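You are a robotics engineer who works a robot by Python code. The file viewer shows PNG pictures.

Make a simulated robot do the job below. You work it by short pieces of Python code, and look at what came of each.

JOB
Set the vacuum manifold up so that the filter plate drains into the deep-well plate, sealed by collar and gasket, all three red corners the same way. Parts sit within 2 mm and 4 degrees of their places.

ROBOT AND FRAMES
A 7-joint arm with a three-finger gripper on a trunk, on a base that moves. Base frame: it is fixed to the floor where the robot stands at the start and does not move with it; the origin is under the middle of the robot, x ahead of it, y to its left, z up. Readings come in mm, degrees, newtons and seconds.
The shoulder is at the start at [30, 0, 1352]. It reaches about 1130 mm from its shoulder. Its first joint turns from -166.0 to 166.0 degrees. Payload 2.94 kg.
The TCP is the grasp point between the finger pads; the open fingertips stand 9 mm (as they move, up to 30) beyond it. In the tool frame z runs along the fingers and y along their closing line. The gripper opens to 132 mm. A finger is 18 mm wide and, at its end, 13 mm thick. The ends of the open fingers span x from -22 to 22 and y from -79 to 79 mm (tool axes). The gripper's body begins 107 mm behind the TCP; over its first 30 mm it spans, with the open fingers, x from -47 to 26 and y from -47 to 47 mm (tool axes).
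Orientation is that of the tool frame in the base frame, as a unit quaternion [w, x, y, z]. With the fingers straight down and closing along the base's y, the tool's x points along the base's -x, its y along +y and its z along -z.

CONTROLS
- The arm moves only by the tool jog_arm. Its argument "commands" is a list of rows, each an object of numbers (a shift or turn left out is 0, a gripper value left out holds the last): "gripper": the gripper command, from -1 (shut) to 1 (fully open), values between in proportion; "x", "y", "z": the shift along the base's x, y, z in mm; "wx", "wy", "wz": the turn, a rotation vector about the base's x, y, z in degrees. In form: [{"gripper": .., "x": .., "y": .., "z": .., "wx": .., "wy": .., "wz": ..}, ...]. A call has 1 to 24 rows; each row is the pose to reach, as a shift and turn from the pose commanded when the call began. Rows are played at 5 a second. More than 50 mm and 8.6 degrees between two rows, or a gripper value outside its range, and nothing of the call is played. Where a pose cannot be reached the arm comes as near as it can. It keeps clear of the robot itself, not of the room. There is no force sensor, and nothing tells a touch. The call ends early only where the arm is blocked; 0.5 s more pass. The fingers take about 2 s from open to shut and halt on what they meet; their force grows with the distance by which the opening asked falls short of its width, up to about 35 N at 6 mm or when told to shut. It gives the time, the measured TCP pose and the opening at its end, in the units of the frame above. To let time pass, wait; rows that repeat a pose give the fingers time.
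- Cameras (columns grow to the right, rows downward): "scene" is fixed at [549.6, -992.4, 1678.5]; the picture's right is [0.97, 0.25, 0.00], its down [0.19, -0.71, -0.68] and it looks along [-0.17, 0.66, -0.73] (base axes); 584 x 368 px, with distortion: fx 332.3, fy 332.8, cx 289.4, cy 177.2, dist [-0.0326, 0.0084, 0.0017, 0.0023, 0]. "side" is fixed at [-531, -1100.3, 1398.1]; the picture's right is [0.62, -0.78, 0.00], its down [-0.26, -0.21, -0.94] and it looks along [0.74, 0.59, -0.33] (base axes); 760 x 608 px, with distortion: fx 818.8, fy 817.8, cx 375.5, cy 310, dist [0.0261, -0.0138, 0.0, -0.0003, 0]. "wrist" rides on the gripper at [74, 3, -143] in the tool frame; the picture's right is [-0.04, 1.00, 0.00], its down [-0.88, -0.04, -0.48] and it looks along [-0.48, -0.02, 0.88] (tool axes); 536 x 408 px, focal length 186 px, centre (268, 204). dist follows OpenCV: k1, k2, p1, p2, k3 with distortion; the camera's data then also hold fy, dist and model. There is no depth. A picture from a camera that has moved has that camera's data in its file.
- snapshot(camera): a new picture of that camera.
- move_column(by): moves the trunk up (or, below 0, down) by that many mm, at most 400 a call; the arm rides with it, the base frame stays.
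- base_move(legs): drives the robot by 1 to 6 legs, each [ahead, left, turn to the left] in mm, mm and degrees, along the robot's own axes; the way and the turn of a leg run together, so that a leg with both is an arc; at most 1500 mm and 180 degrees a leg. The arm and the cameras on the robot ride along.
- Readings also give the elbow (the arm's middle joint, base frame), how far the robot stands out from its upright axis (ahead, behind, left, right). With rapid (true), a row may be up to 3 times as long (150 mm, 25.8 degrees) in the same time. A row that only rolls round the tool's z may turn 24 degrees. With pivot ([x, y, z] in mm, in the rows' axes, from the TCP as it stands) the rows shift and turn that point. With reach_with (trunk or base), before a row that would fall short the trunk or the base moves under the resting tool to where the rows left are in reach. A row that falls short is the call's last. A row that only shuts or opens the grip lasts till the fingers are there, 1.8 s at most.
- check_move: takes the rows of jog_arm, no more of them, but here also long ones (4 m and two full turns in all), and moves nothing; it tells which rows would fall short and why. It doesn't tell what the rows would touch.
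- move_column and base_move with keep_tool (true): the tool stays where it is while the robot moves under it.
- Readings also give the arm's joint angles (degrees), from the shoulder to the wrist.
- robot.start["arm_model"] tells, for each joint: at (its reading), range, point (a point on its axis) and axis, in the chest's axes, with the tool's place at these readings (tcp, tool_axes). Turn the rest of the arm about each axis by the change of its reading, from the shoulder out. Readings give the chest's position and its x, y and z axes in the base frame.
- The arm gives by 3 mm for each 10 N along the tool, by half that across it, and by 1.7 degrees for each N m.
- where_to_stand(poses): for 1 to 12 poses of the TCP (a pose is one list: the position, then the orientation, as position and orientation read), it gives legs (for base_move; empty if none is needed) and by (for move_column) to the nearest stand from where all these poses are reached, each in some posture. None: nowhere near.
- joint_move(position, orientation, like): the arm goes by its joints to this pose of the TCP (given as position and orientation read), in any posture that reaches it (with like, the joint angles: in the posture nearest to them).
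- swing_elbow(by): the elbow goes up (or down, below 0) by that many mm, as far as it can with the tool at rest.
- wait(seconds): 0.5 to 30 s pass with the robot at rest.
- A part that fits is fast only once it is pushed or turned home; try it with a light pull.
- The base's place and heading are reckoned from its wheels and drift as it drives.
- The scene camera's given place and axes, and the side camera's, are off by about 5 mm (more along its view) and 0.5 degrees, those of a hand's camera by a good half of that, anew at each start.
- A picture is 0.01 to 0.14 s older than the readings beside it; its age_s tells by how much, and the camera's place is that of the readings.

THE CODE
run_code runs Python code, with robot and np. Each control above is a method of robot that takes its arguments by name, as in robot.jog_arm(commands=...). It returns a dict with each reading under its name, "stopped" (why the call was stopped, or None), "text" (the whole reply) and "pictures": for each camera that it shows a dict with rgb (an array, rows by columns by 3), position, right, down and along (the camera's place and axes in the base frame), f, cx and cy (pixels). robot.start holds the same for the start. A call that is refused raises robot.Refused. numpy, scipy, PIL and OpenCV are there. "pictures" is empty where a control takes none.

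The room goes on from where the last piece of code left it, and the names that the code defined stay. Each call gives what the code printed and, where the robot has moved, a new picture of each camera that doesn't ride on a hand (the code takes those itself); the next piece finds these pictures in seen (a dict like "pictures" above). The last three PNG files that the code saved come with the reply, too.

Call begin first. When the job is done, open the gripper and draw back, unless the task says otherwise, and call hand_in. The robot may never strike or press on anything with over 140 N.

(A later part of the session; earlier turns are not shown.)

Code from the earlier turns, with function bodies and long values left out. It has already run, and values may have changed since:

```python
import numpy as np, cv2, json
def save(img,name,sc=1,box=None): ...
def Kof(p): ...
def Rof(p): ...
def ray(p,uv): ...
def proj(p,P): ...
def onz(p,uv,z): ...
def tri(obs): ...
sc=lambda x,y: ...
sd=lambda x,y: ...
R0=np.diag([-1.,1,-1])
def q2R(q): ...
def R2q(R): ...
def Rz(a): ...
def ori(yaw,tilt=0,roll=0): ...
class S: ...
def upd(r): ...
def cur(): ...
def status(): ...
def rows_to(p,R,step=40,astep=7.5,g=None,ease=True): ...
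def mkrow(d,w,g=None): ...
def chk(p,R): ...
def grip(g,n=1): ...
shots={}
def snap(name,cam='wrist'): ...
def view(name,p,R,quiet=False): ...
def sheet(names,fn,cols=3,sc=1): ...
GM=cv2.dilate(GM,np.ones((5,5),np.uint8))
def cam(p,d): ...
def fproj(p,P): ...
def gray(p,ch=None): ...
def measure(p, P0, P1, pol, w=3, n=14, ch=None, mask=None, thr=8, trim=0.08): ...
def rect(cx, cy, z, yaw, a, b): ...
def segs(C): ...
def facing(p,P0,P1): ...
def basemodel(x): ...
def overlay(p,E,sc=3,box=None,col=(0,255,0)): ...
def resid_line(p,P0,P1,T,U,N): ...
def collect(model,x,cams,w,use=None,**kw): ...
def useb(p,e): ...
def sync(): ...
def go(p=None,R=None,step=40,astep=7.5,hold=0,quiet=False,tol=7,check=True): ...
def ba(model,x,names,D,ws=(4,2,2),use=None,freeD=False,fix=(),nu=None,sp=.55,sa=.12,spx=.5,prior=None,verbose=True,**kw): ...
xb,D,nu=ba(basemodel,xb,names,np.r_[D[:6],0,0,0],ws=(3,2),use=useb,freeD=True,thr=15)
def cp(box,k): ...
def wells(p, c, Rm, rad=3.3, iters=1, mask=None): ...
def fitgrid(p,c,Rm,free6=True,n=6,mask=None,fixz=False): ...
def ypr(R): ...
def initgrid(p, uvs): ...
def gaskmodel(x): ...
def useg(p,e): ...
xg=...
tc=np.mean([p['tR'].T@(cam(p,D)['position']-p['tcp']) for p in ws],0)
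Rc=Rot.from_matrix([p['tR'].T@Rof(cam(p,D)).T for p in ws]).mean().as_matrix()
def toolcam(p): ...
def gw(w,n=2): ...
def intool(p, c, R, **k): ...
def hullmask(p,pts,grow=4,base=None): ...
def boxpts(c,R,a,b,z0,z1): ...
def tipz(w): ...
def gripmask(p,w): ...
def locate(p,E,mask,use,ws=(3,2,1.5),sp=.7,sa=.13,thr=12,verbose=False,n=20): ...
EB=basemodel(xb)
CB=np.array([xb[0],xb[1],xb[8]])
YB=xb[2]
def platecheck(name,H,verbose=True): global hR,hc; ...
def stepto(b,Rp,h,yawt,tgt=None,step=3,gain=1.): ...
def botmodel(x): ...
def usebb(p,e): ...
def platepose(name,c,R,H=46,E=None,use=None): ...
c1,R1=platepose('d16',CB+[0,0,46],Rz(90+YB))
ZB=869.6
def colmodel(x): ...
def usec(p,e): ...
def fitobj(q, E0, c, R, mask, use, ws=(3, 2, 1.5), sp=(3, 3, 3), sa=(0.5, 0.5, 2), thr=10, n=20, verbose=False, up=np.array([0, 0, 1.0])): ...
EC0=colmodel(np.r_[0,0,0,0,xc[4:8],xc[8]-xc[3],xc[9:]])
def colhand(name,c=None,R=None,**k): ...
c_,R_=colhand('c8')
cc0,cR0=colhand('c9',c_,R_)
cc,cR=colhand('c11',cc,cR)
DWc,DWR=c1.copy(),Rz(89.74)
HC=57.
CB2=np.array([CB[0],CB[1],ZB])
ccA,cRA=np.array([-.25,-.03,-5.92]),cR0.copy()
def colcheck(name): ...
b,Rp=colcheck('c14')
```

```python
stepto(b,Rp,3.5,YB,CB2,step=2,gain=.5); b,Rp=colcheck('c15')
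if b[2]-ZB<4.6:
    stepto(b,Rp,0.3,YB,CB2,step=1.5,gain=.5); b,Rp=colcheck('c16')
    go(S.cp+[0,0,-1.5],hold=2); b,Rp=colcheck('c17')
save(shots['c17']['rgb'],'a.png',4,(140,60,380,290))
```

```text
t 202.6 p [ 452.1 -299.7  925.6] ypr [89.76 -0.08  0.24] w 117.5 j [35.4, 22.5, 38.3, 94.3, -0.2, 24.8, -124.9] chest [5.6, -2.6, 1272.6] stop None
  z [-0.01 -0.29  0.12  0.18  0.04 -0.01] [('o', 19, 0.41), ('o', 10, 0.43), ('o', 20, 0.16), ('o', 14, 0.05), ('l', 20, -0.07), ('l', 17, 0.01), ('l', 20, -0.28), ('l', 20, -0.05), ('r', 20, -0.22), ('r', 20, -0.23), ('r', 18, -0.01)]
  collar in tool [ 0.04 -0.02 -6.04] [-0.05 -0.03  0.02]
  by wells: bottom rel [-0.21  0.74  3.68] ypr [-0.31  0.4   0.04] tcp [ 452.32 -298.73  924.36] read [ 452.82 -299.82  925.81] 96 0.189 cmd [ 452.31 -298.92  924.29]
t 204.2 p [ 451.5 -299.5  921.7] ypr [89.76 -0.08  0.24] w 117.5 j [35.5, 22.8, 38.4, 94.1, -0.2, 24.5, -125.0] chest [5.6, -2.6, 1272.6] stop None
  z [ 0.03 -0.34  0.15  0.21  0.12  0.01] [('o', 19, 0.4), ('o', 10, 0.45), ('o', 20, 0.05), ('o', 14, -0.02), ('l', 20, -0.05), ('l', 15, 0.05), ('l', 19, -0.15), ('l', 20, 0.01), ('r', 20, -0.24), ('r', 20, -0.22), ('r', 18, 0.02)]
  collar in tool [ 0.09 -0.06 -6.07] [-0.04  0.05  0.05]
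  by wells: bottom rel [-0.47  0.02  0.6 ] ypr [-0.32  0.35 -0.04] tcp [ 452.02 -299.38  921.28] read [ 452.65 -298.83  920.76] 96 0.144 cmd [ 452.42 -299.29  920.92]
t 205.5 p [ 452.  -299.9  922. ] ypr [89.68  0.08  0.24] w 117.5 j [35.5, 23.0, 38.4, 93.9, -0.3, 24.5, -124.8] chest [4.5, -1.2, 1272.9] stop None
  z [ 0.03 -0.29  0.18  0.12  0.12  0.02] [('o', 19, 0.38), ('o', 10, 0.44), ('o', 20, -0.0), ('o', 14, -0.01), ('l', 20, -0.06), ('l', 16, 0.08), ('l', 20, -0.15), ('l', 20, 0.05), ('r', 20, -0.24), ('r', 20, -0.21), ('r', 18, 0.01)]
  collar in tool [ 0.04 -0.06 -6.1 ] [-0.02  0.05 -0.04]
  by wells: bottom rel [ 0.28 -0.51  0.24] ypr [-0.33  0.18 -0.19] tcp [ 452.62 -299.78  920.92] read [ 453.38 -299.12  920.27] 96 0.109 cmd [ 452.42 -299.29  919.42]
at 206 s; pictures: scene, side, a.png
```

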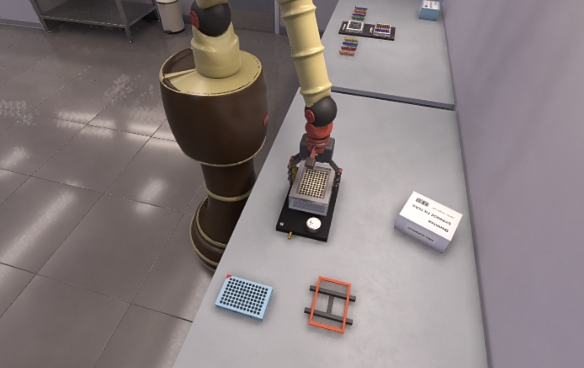

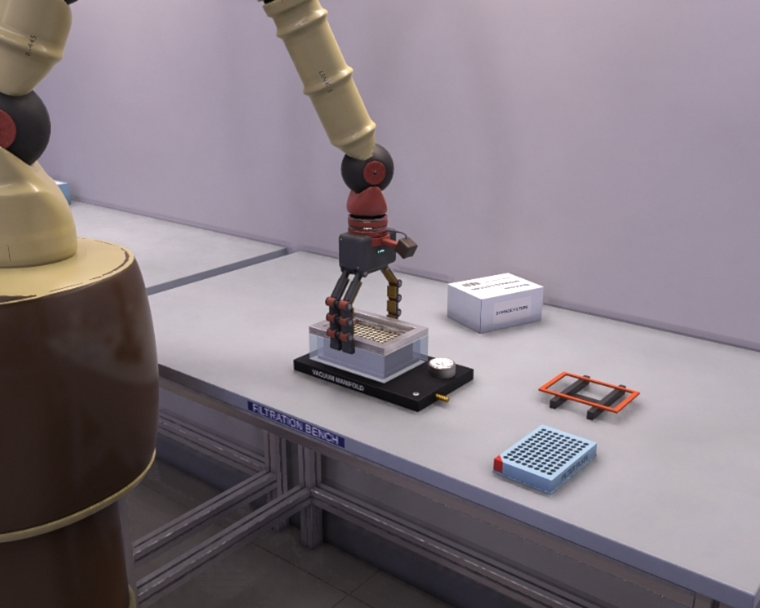

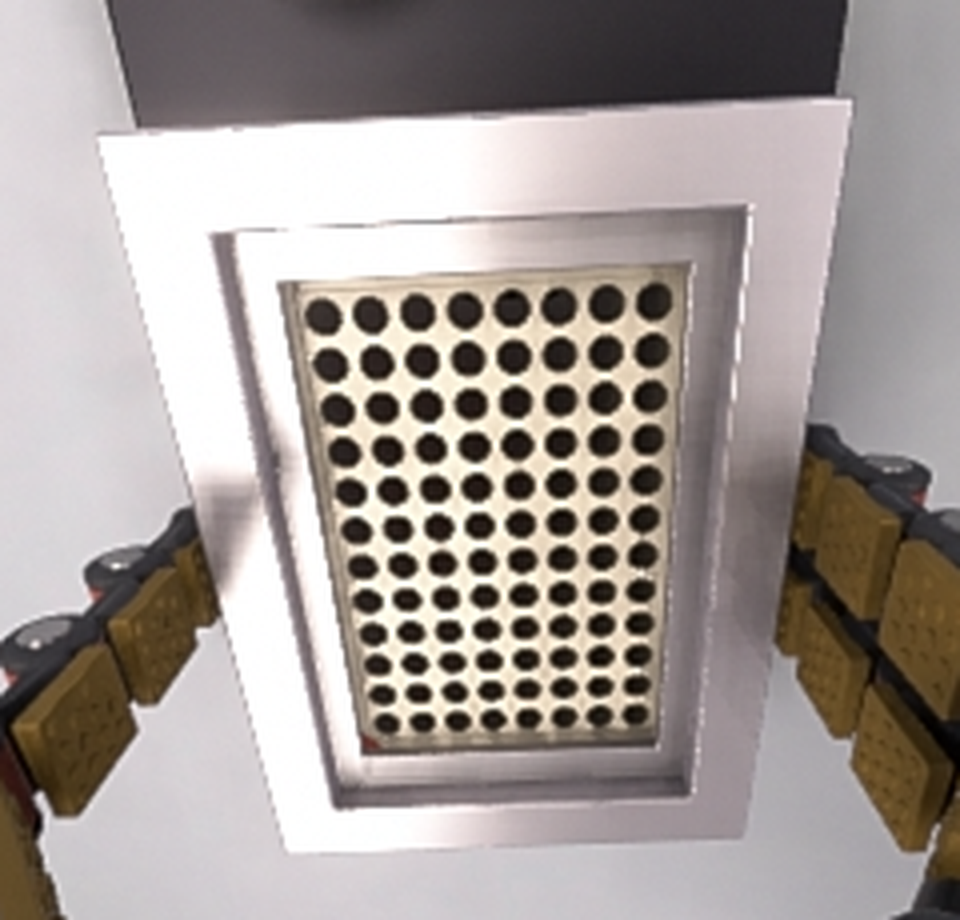

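```python
go(S.cp+[0,0,.7],hold=1)
gw(121,1); grip(1,2)
go(S.cp+[0,0,40],step=10,hold=1)
colc=CB2+[0,0,57]; colR=Rz(YB)
def colpose(name):
    p=shots[name]; p0=cam(p,D)
    m=hullmask(p0,boxpts(colc,colR,118,161,0,-HC),2,GM)
    hole=np.zeros((408,536),np.uint8); cv2.fillConvexPoly(hole,np.round(fproj(p0,boxpts(colc,colR,74,112,-10,-10)[[0,2,6,4]])).astype(np.int32),1)
    hole=cv2.erode(hole,np.ones((9,9),np.uint8))
    c2,R2,k,e=fitgrid(p0,DWc,DWR,True,mask=(1-hole)|GM)
    q,t,R=locate(p,EB,m,useb,verbose=True); p['q']=q
    c2,R2,k,e=fitgrid(q,DWc,DWR,True,mask=(1-hole)|GM)
    c,R,o=fitobj(q,EC0,colc,colR,GM,usec,ws=(2,1.5))
    print(name,'collar',c-CB2,ypr(R),'dw',c2-CB2,ypr(R2),k,round(e,3)); return c,R
res=[]
for n,p,R in [('c20',[452,-299,985],ori(89.65)),('c21',[452,-299,985],ori(0)),('c22',[452,-299,985],ori(-90.35))]:
    view(n,p,R,True); res.append(colpose(n))
sheet(['c20','c21','c22'],'a.png',3)
save(snap('s','side')['rgb'],'b.png',7,(285,290,485,415))
```

```text
t 206.0 p [ 452.1 -299.9  922. ] ypr [89.84 -0.08  0.24] w 117.5 j [35.5, 23.1, 38.4, 93.8, -0.2, 24.6, -125.0] chest [4.4, -1.1, 1272.9] stop None
t 207.5 p [ 451.6 -300.4  921.5] ypr [89.68 -0.08  0.41] w 121.5 j [35.6, 23.1, 38.4, 93.9, -0.2, 24.6, -125.0] chest [4.8, -1.4, 1272.9] stop None
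t 208.4 p [ 452.1 -299.5  921.8] ypr [89.68 -0.08  0.41] w 132.1 j [35.4, 23.1, 38.4, 93.9, -0.1, 24.7, -125.0] chest [4.8, -1.4, 1272.9] stop None
t 209.7 p [ 452.9 -300.   959.6] ypr [89.68 -0.08  0.41] w 132.1 j [35.6, 19.2, 36.8, 95.8, -0.1, 28.2, -125.1] chest [4.5, -1.2, 1272.9] stop None
  v [-0.15  0.15 -0.25 -0.01  0.02  0.02] [('bt', 5, -0.06), ('bt', 5, -0.08)]
c20 collar [ 0.72  0.46 57.14] [-0.37  0.16 -0.01] dw [-0.14  0.7  44.37] [89.66  0.1  -0.2 ] 96 0.086
  v [-0.23 -0.24 -0.3  -0.06  0.03  0.06] [('bt', 20, -0.01), ('bt', 15, -0.03)]
c21 collar [ 0.58  0.47 58.34] [-0.26 -0.22 -0.1 ] dw [-0.67  1.11 45.79] [89.77  0.1  -0.69] 96 0.072
  v [ 0.02  0.12  0.8   0.    0.01 -0.  ] [('bt', 20, 0.04), ('bt', 15, 0.1)]
c22 collar [-0.35 -0.52 57.99] [-0.37  0.32  0.22] dw [-1.24  0.36 44.61] [89.78 -0.05 -0.07] 87 0.073
at 218 s; pictures: scene, side, a.png, b.png
```

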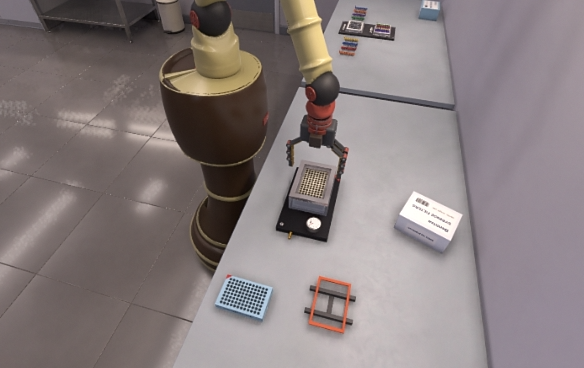

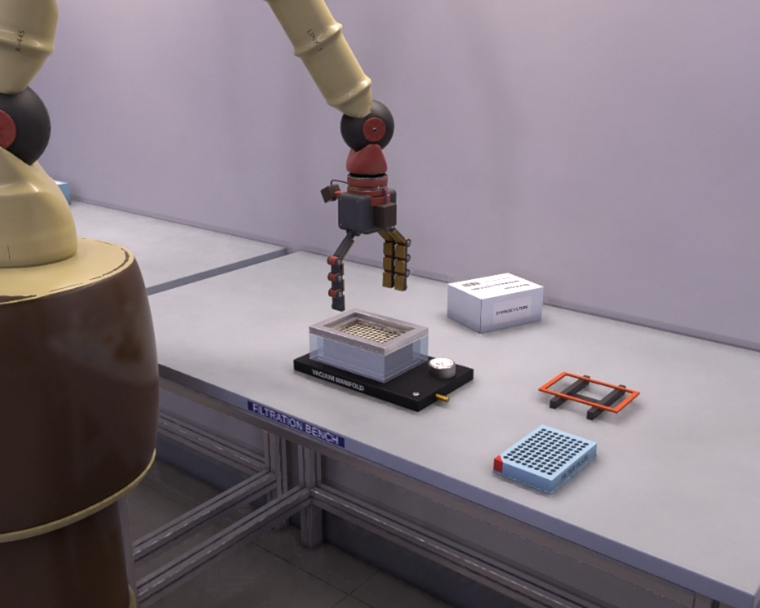

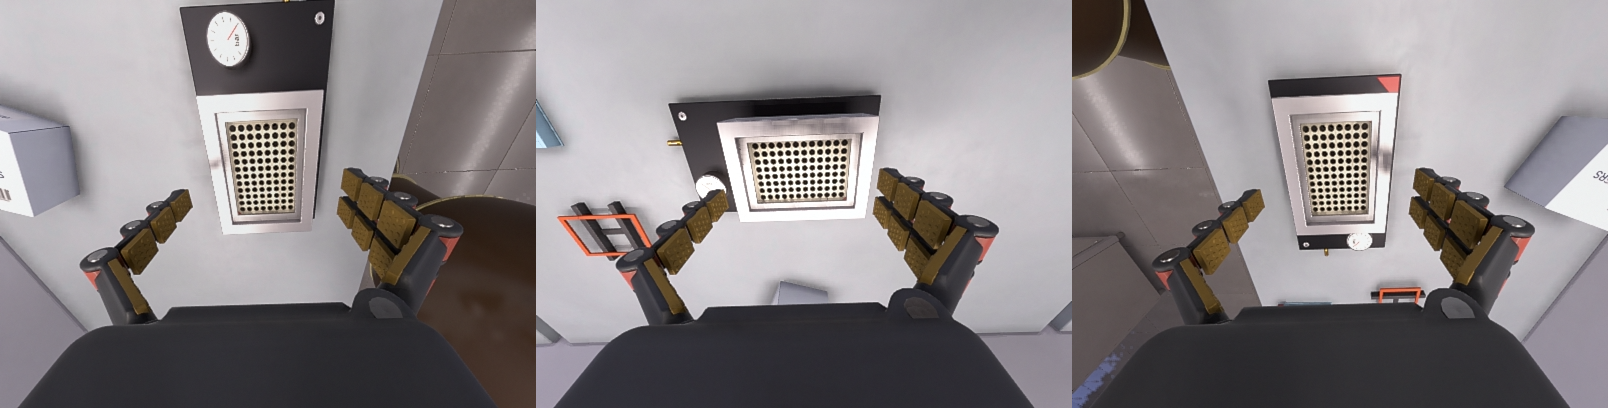

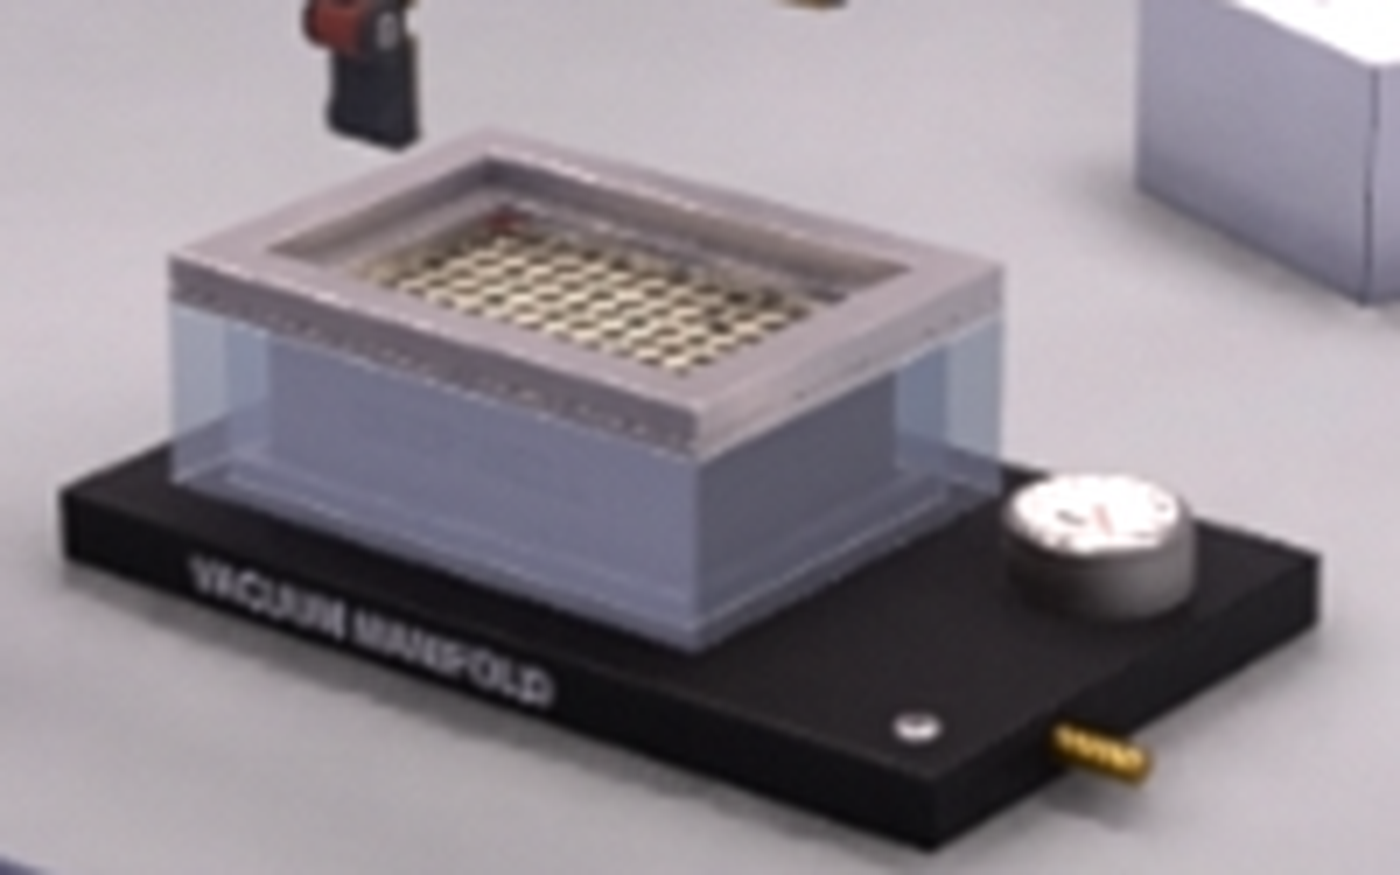

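```python
def tipfig(p,w,zs=(20,22,24,26,28)):
    q=toolcam(p); E=[]
    for z in zs:
        E+=[(np.array([-14,-w/2,z]),np.array([14,-w/2,z])),(np.array([-27,w/2,z]),np.array([27,w/2,z]))]
    a=overlay(q,[],14); 
    for e in E:
        for P in e:
            u=(fproj(q,P)[0]+.5)*14-.5; cv2.circle(a,(int(u[0]),int(u[1])),3,(0,255,0) if P[2]!=26 else (255,0,0),-1)
    return a
p=shots['w85']; a=tipfig(p,84.6)
save(np.hstack([a[155*14:225*14,190*14:235*14],a[155*14:225*14,295*14:340*14]]),'a.png')
```

```text
at 218 s; pictures: a.png
```

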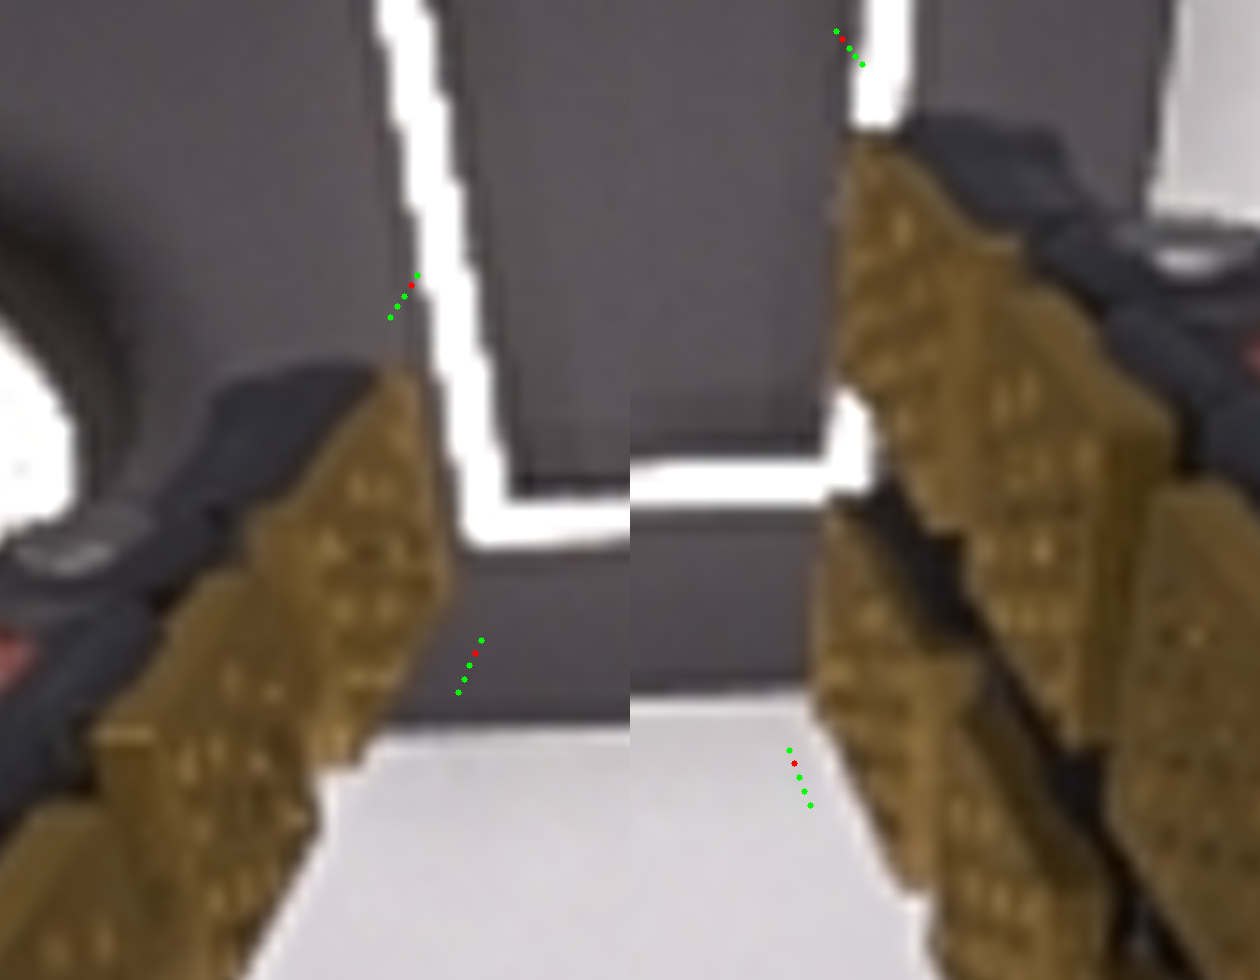

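```python
def padend(p,w,z0):
    # z of the pad's visible end edge, assuming pad face at y=+-w/2
    q=toolcam(p); out=[]
    for sg,xs in((-1,(-5,5)),(1,(9,18)),(1,(-18,-9))):
        P0,P1=np.array([xs[0],sg*w/2,z0]),np.array([xs[1],sg*w/2,z0])
        T,U,N=measure(q,P0,P1,0,w=2.5,n=6,ch=[1,0,-1],thr=4)
        zz=[]
        for u in U:
            o,v=ray(q,u); zz.append((o+v*(sg*w/2-o[1])/v[1])[2])
        out.append(round(float(np.median(zz)),1) if zz else None)
    return out
for w in(132,120,100,85,60):
    p=shots['w%d'%w]; print(p['w'],round(tipz(p['w']),1),padend(p,p['w'],tipz(p['w'])-2))
for n in('m1','m4','c1','g1'): p=shots[n]; print(p['w'],padend(p,p['w'],7))
```

```text
132.1 8.9 [7.1, 5.8, 6.0]
120.3 15.2 [13.7, 12.3, 18.0]
100.3 22.4 [21.1, 20.5, 24.8]
84.6 26.2 [24.2, 23.0, 23.6]
60.1 29.4 [27.8, 27.3, 28.7]
132.1 [7.4, 6.8, 7.1]
132.1 [5.9, 6.2, 6.3]
132.1 [6.0, 5.7, 5.4]
131.5 [6.1, 5.2, 5.2]
at 218 s; pictures: none, as the robot has not moved
```

```python
EG0=gaskmodel(np.r_[0,0,0,0,xg[4:8],1.4])
gc=np.array([xg[0],xg[1],xg[3]]); gR=Rz(xg[2])
def gaskhand(name,c=None,R=None,**k):
    p=snap(name); tp,tR=cur()
    if c is None: c,R=tR.T@(gc-tp),tR.T@gR
    m=gripmask(p,p['w'])
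    c,R,o=fitobj(toolcam(p),EG0,c,R,m,useg,verbose=k.pop('verbose',False),**k); p['o']=o
    print('  gasket in tool',c,ypr(Rz(-90)@R0@R)); return c,R
go([520,-520,990],ori(-90.39),quiet=True)
go([569.9,-639.0,930],ori(-90.39),step=25,hold=1); gw(98)
go([569.9,-639.0,902],step=8,hold=2); c_,R_=gaskhand('g6',verbose=True)
d=cur()[1]@c_; go(S.cp+[d[0],d[1],0],hold=2); c_,R_=gaskhand('g7')
save(overlay(shots['g7']['o'],EG0,4,(140,60,400,290)),'a.png')
```

```text
t 221.5 p [ 568.  -640.9  933.4] ypr [-90.24   0.24  -0.08] w 132.1 j [50.0, 71.5, 8.7, 34.8, 0.1, 65.0, 40.1] chest [7.5, -4.8, 1273.5] stop None
t 223.5 p [ 570.  -639.9  930.9] ypr [-90.16  -0.24  -0.08] w 98.1 j [49.9, 70.6, 9.3, 35.7, -0.1, 63.9, 40.4] chest [7.5, -5.7, 1273.3] stop None
t 224.7 p [ 568.3 -639.2  903.9] ypr [-90.16  -0.24  -0.08] w 98.1 j [49.9, 73.1, 9.4, 34.5, -0.1, 62.6, 40.4] chest [7.5, -5.8, 1273.3] stop None
  z [-0.65 -0.23  0.77 -0.15  0.11  0.09] [('o', 20, -0.08), ('o', 20, 0.06), ('o', 20, -0.05), ('i', 20, 0.01), ('ob', 20, 0.01)]
  gasket in tool [-0.62  1.04 35.83] [-0.13  0.03  0.1 ]
t 225.5 p [ 569.4 -641.2  902.1] ypr [-90.16  -0.24  -0.08] w 98.1 j [49.9, 73.6, 9.0, 33.9, -0.1, 63.0, 40.4] chest [7.6, -5.8, 1273.3] stop None
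  gasket in tool [-0.03 -0.13 35.16] [-0.16  0.03  0.08]
at 225 s; pictures: scene, side, a.png
```

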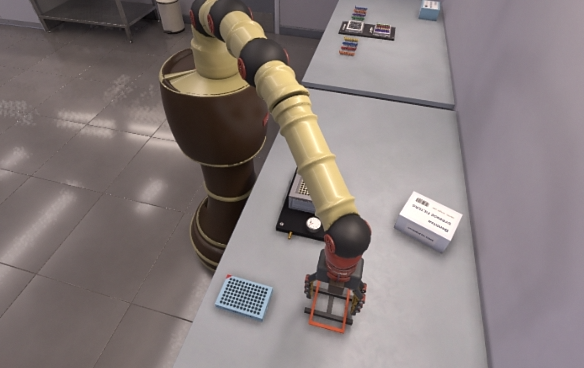

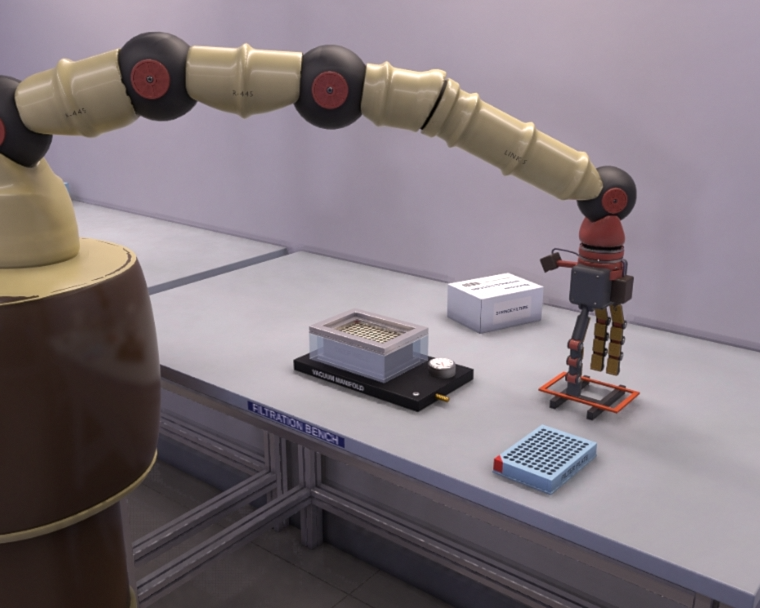

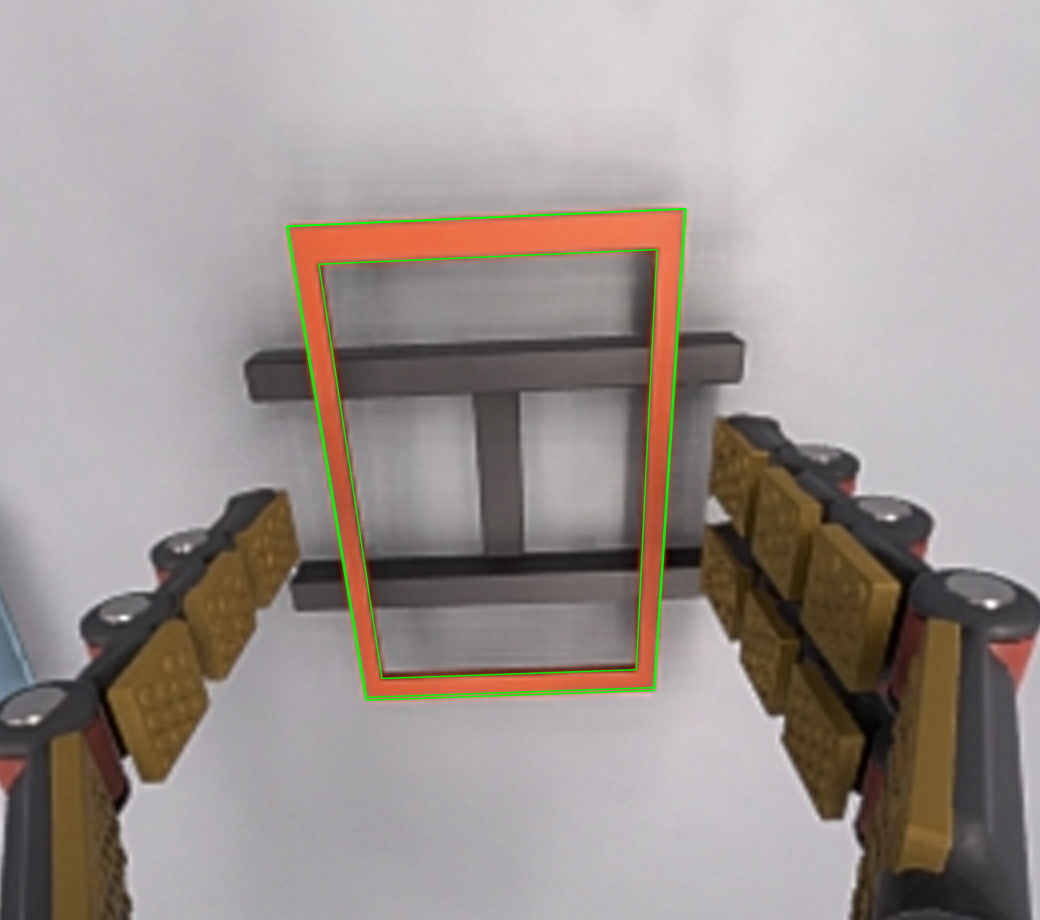

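```python
go(S.cp+[0,0,-(c_[2]-20.5)],step=4,hold=2); c_,R_=gaskhand('g8')
d=cur()[1]@(c_-[0,0,20.5])
if np.abs(d).max()>.6: go(S.cp+d*.8,hold=2); c_,R_=gaskhand('g8')
gw(90,1); c_,R_=gaskhand('g9',c_,R_)
gw(80,3); hg,hGR=gaskhand('g10',c_,R_,verbose=True)
go(S.cp+[0,0,6],step=2,hold=2); hg,hGR=gaskhand('g11',hg,hGR,verbose=True,sa=(3,3,3))
save(overlay(shots['g11']['o'],EG0,4,(140,60,400,290)),'a.png')
save(snap('s','side')['rgb'],'b.png',9,(525,340,655,430))
```

```text
t 227.0 p [ 570.5 -639.6  888.1] ypr [-90.16  -0.16  -0.16] w 98.1 j [49.8, 75.3, 8.8, 33.0, -0.1, 62.5, 40.5] chest [7.5, -5.7, 1273.3] stop None
  gasket in tool [-0.84 -0.69 20.03] [-0.14 -0.03  0.09]
t 227.6 p [ 569.5 -641.2  887.2] ypr [-90.16  -0.24  -0.08] w 98.1 j [49.9, 75.5, 8.6, 32.7, -0.1, 62.7, 40.4] chest [7.6, -5.8, 1273.3] stop None
  gasket in tool [ 0.84 -0.19 20.73] [-0.11 -0.06  0.12]
t 228.4 p [ 569.3 -640.8  889.1] ypr [-90.16  -0.16  -0.16] w 90.2 j [49.9, 75.4, 8.6, 32.8, -0.1, 62.8, 40.4] chest [7.6, -5.8, 1273.3] stop None
  gasket in tool [ 0.04 -0.29 21.2 ] [-0.14 -0.1  -0.03]
t 230.2 p [ 570.  -641.7  888.6] ypr [-90.32  -0.    -0.16] w 85.5 j [49.9, 75.9, 8.3, 32.3, -0.1, 63.3, 40.4] chest [7.2, -5.5, 1273.3] stop None
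  z [ 0.26  0.39 -0.34 -0.04  0.02  0.1 ] [('o', 13, -0.11), ('o', 20, 0.0), ('o', 8, -0.08), ('i', 20, -0.02), ('ob', 20, 0.01)]
  gasket in tool [ 0.43 -0.02 21.53] [-0.04 -0.08 -0.07]
t 231.3 p [ 569.  -642.4  893.6] ypr [-90.24   0.16  -0.16] w 85.5 j [50.0, 75.3, 8.3, 32.7, -0.1, 63.6, 40.3] chest [7.5, -5.8, 1273.3] stop None
  z [ 0.03 -0.   -0.08 -0.05  0.05 -0.01] [('o', 13, -0.08), ('o', 20, -0.01), ('o', 8, -0.11), ('i', 20, -0.02), ('ob', 20, 0.02)]
  gasket in tool [ 0.43  0.   21.61] [-0.05 -0.03 -0.13]
at 231 s; pictures: scene, side, a.png, b.png
```

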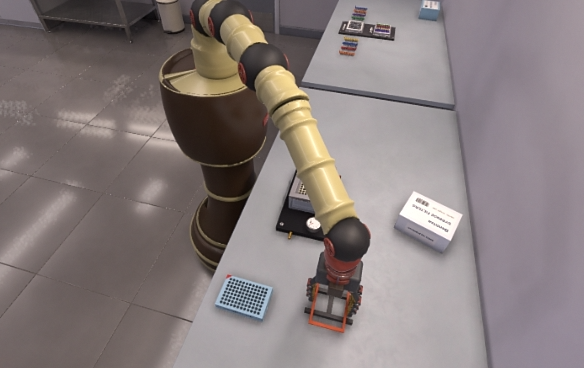

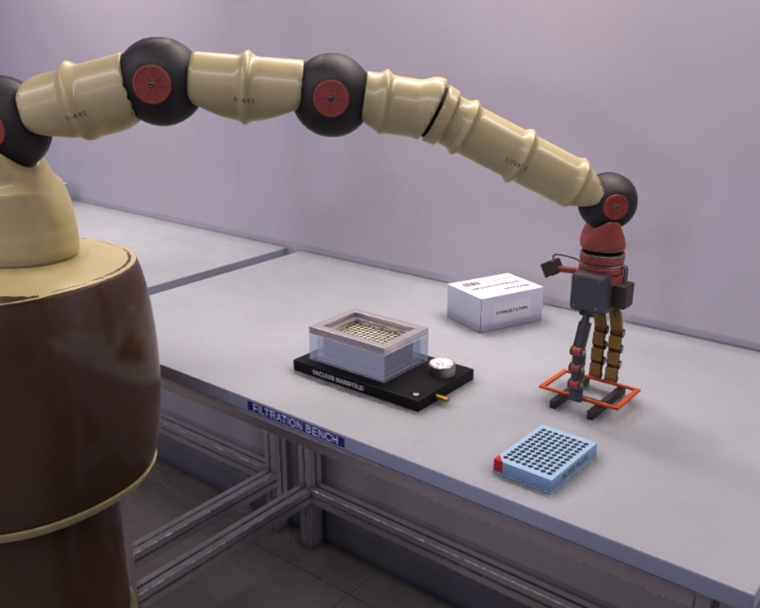

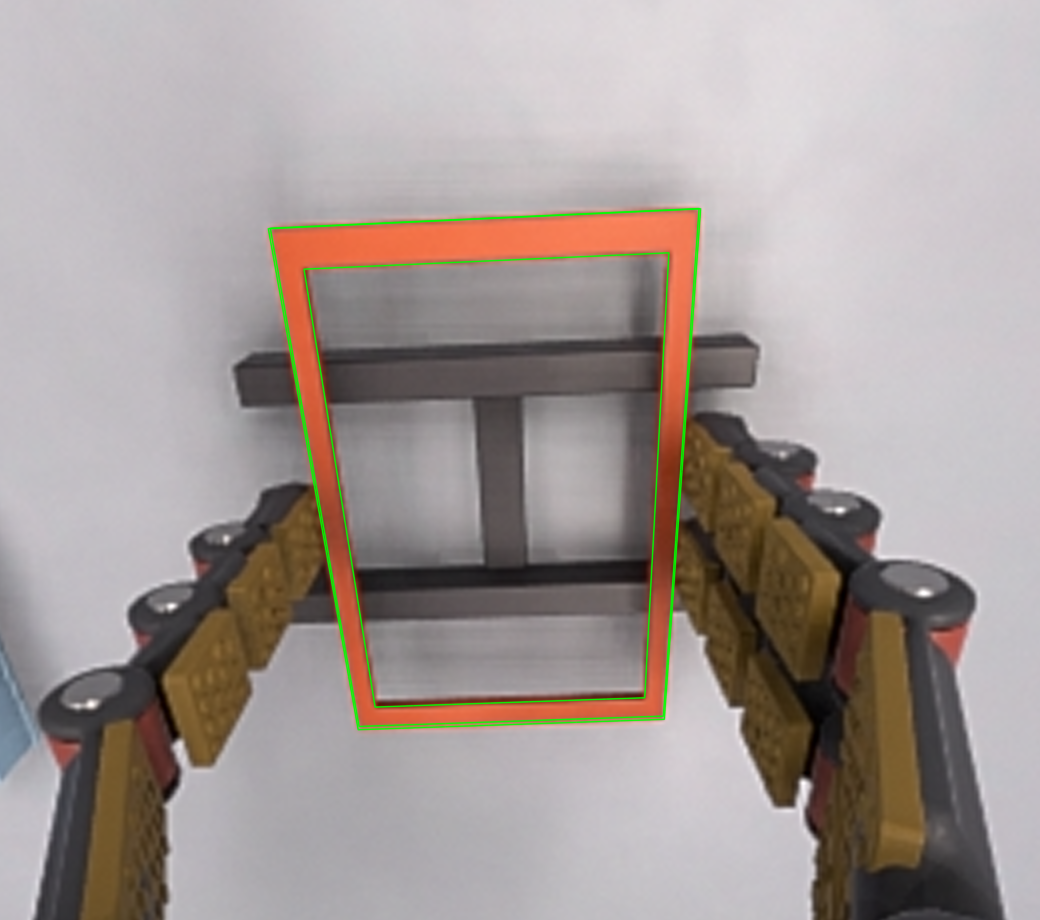

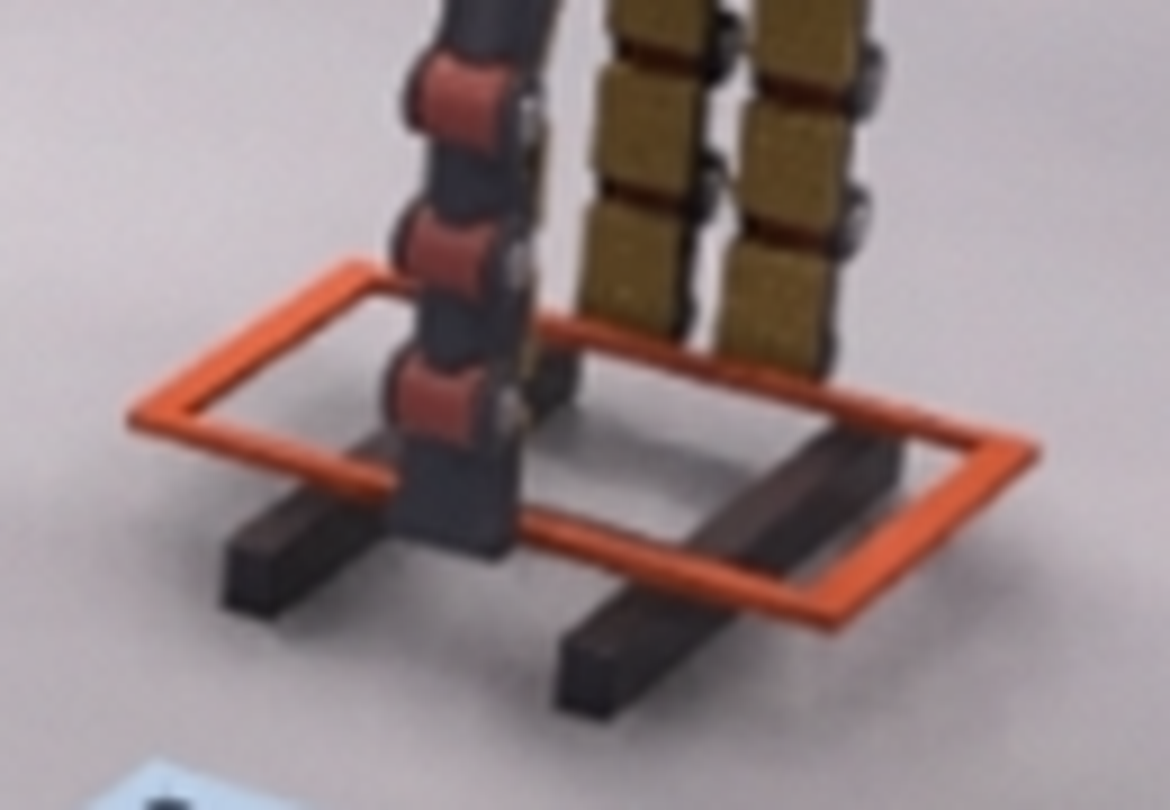

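```python
go(S.cp+[0,0,90],step=12,hold=1)
go([452.8,-298.8,978],ori(-90.35),step=20,hold=1)
go([452.8,-298.8,966],step=6,hold=2)
colc=CB2+[.5,-.4,57.3]
def gmask(tq,c,R):
    m=np.zeros((408,536),np.uint8); h=m.copy()
    cv2.fillConvexPoly(m,cv2.convexHull(np.round(fproj(tq,boxpts(c,R,86,128,0,-4))).astype(np.int32)),1)
    cv2.fillConvexPoly(h,np.round(fproj(tq,boxpts(c,R,73,110,-2,-2)[[0,2,6,4]])).astype(np.int32),1)
    h=cv2.erode(h,np.ones((5,5),np.uint8)); return cv2.dilate(m,np.ones((5,5),np.uint8))&(1-h),h
def gaskcheck(name):
    global hg,hGR
    hg,hGR=gaskhand(name,hg,hGR,sa=(2,2,2)); p=shots[name]; tq=toolcam(p)
    q=cam(p,D); R=Rof(q).T@Rc.T; t=q['position']-R@tc
    m,h=gmask(tq,hg,hGR); m=m|gripmask(p,p['w'])
    c,Rr,o=fitobj(tq,EC0,R.T@(colc-t),R.T@colR,m,usec,ws=(2.5,1.5),sp=(1,1,1),sa=(.15,.15,.2),verbose=True); p['o']=o
    rel=Rr.T@(hg-c); print('  gasket top rel collar top',rel,ypr(Rr.T@hGR),'tcp above collar',(Rr.T@(-c))[2].round(2))
    c2,R2,k,e=fitgrid(tq,R.T@(DWc-t),R.T@DWR,True,mask=1-cv2.erode(h,np.ones((7,7),np.uint8)))
    Rw=DWR@R2.T; tw=DWc-Rw@c2; rel2=tw+Rw@hg-CB2-[0,0,57]
    print('  by wells rel base centre',rel2,ypr(Rw@hGR),'tcp',tw,k,round(e,3),'cmd',S.cp)
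    return rel,rel2,Rw@hGR
rel,rel2,Rp=gaskcheck('g12')
save(overlay(shots['g12']['o'],EC0,4,(140,60,400,290)),'a.png')
```

```text
t 233.6 p [ 571.1 -640.6  983.5] ypr [-90.24   0.16  -0.16] w 85.5 j [49.9, 67.4, 8.0, 36.8, -0.1, 67.7, 40.4] chest [7.6, -5.8, 1273.3] stop None
t 238.0 p [ 452.2 -299.9  978.9] ypr [-90.24   0.16  -0.16] w 85.5 j [35.5, 17.0, 36.9, 96.0, 0.0, 30.1, 54.8] chest [4.6, -2.1, 1272.5] stop None
t 239.3 p [ 452.7 -299.7  966.9] ypr [-90.24   0.16  -0.16] w 85.5 j [35.4, 18.0, 37.4, 95.6, -0.1, 28.9, 54.9] chest [4.5, -1.8, 1272.5] stop None
  gasket in tool [ 0.39 -0.05 21.99] [ 0.04 -0.14 -0.5 ]
  z [-0.03 -0.04  0.42  0.06  0.01 -0.04] [('o', 20, -0.05), ('o', 11, 0.12), ('o', 6, -0.02), ('l', 19, 0.03), ('l', 20, -0.06), ('l', 17, 0.16)]
  gasket top rel collar top [-0.64  1.91 17.16] [ 0.13 -0.04 -0.52] tcp above collar 39.14
  by wells rel base centre [-0.08  0.69 17.51] [-0.18  0.08 -0.47] tcp [ 452.27 -298.91  966.09] 88 0.092 cmd [ 452.8 -298.8  966. ]
at 239 s; pictures: scene, side, a.png
```

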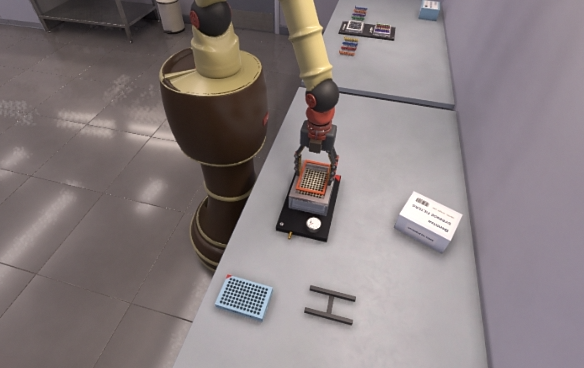

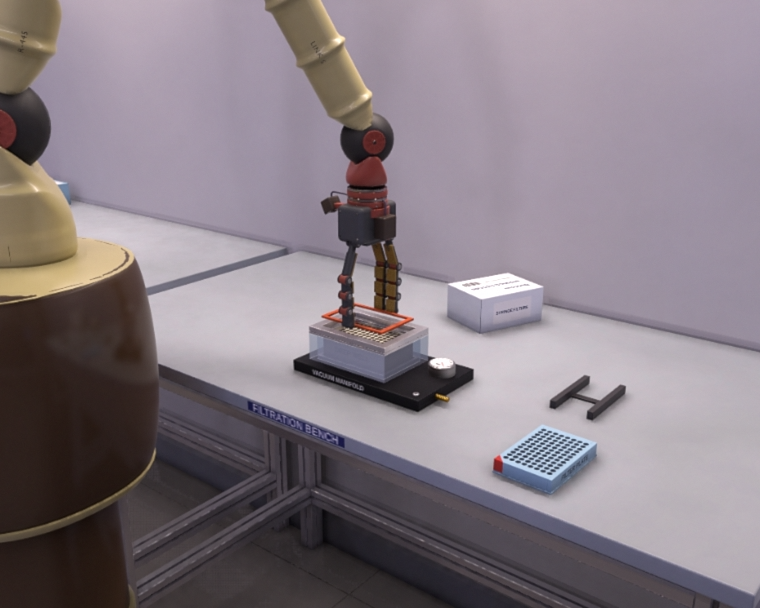

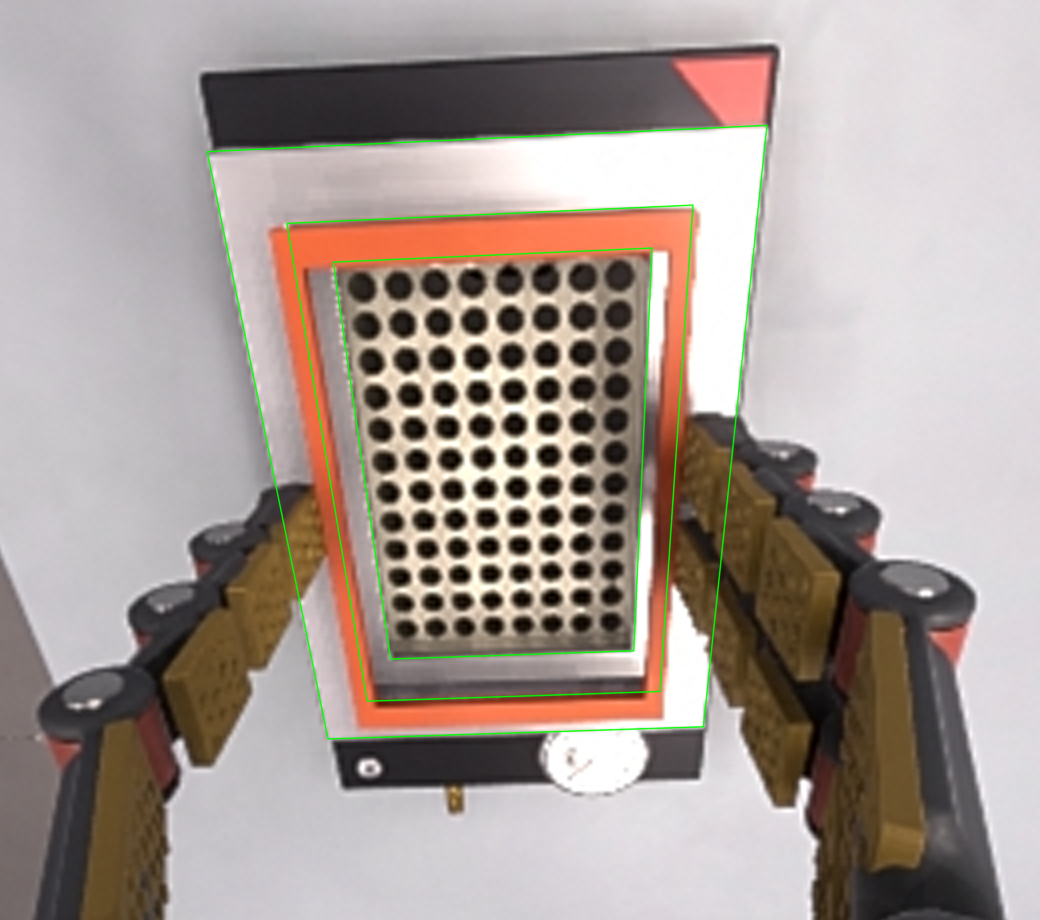

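```python
def gstep(h,gain=1):
    err=(rel[:2]+(rel2[:2]-[.45,-.55]))/2
    go(S.cp+[-err[0]*gain,-err[1]*gain,h-(rel[2]+rel2[2])/2],Rz((YB-ypr(Rp)[0])*gain)@S.cR,step=2.5,hold=2,quiet=True); upd(robot.wait(seconds=.5)); status()
gstep(8); rel,rel2,Rp=gaskcheck('g13')
gstep(5.2,.7); rel,rel2,Rp=gaskcheck('g14')
save(shots['g14']['rgb'],'a.png',4.5,(150,70,380,270))
save(snap('s','side')['rgb'],'b.png',9,(300,290,440,370))
```

```text
t 241.1 p [ 451.8 -300.9  957.4] ypr [-90.24  -0.    -0.16] w 85.5 j [35.5, 19.1, 37.8, 95.0, -0.1, 28.2, 54.8] chest [4.5, -1.8, 1272.5] stop None
  gasket in tool [ 0.42  0.06 21.67] [-0.08 -0.04 -0.2 ]
  z [-0.63  0.37  0.51  0.07  0.04 -0.06] [('o', 20, -0.12), ('o', 11, 0.09), ('o', 18, 0.23), ('o', 6, 0.1), ('l', 17, -0.02), ('l', 20, -0.32), ('l', 15, 0.03)]
  gasket top rel collar top [0.11 0.1  8.17] [ 0.06  0.2  -0.22] tcp above collar 29.84
  by wells rel base centre [ 0.63 -1.14  8.51] [-0.3   0.24 -0.38] tcp [ 452.89 -300.7   956.78] 88 0.143 cmd [ 453.39 -300.38  956.67]
t 242.5 p [ 452.2 -301.   954.2] ypr [-90.49   0.     0.  ] w 85.5 j [35.6, 19.3, 37.9, 94.8, 0.3, 27.8, 54.7] chest [5.4, -2.0, 1273.7] stop None
  gasket in tool [ 0.45  0.02 21.41] [ 0.   -0.18 -0.  ]
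  z [-0.08  0.21  1.27  0.01  0.02 -0.03] [('o', 20, -0.05), ('o', 11, 0.09), ('o', 17, 0.19), ('o', 6, -0.02), ('l', 13, -0.61), ('l', 12, 0.11)]
  gasket top rel collar top [0.38 0.11 5.4 ] [-0.23 -0.2   0.08] tcp above collar 26.81
  by wells rel base centre [ 0.97 -1.23  5.78] [-0.59 -0.09 -0.07] tcp [ 453.19 -300.86  953.79] 88 0.144 cmd [ 453.28 -300.2   953.53]
at 243 s; pictures: scene, side, a.png, b.png
```

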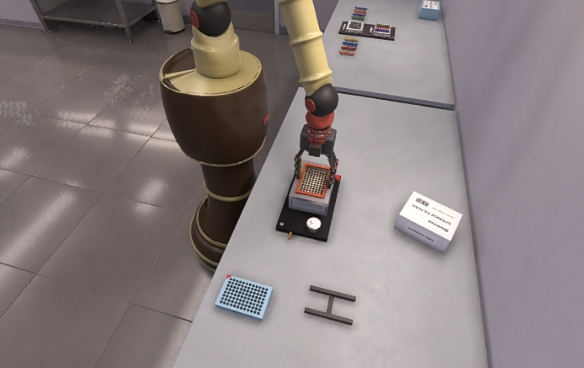

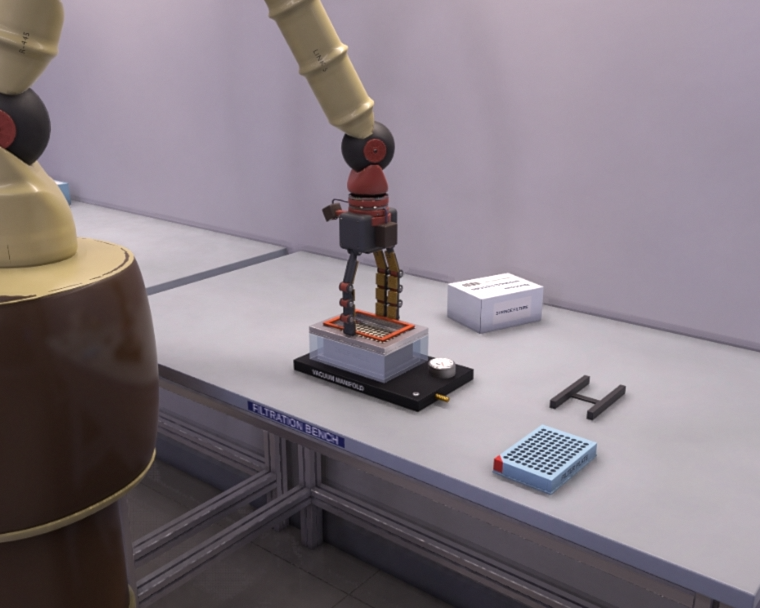

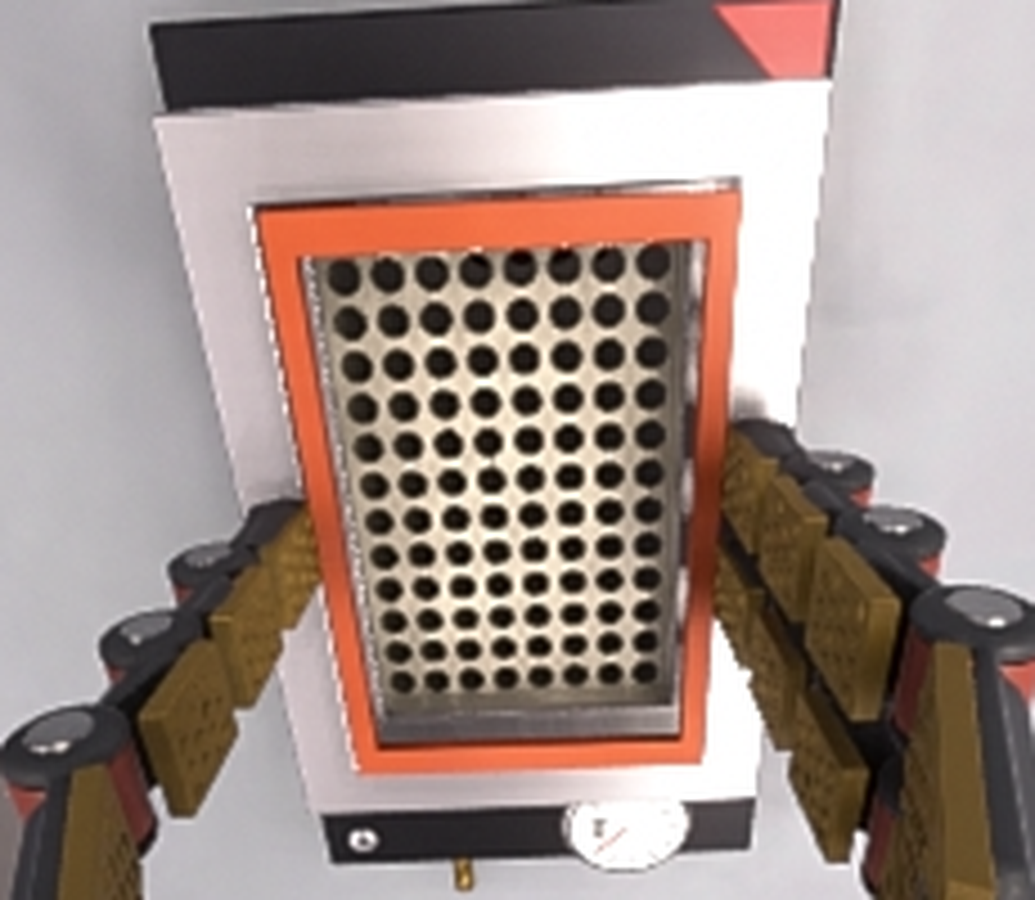

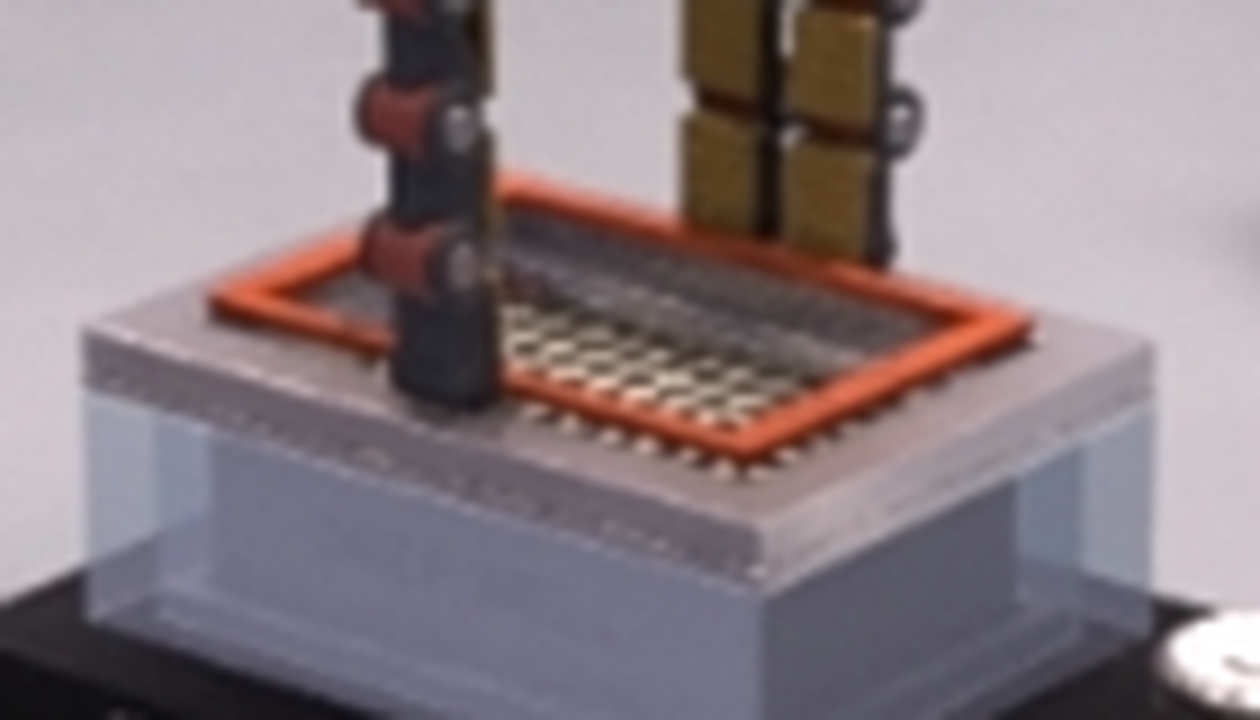

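```python
go(S.cp+[-.4,.5,-.7],Rz(.15)@S.cR,hold=2); upd(robot.wait(seconds=.5)); rel,rel2,Rp=gaskcheck('g15')
save(shots['g15']['rgb'],'a.png',4.5,(150,70,380,270))
```

```text
t 243.5 p [ 452.6 -300.4  953.8] ypr [-90.32   0.     0.  ] w 85.5 j [35.5, 19.2, 38.0, 95.0, 0.1, 27.6, 54.7] chest [5.4, -2.4, 1273.7] stop None
  gasket in tool [ 0.38  0.21 21.76] [-0.03  0.12 -0.16]
  z [ 0.16 -0.54  0.95  0.04  0.04 -0.02] [('o', 20, -0.05), ('o', 11, 0.05), ('o', 19, 0.26), ('o', 6, 0.11), ('l', 8, 0.01), ('l', 15, -0.51), ('l', 13, -0.06)]
  gasket top rel collar top [0.02 0.79 5.1 ] [ 0.06  0.1  -0.14] tcp above collar 26.86
  by wells rel base centre [ 0.51 -0.51  5.42] [-0.29  0.22 -0.23] tcp [ 452.55 -300.06  953.78] 88 0.163 cmd [ 452.88 -299.7   952.83]
at 244 s; pictures: scene, side, a.png
```

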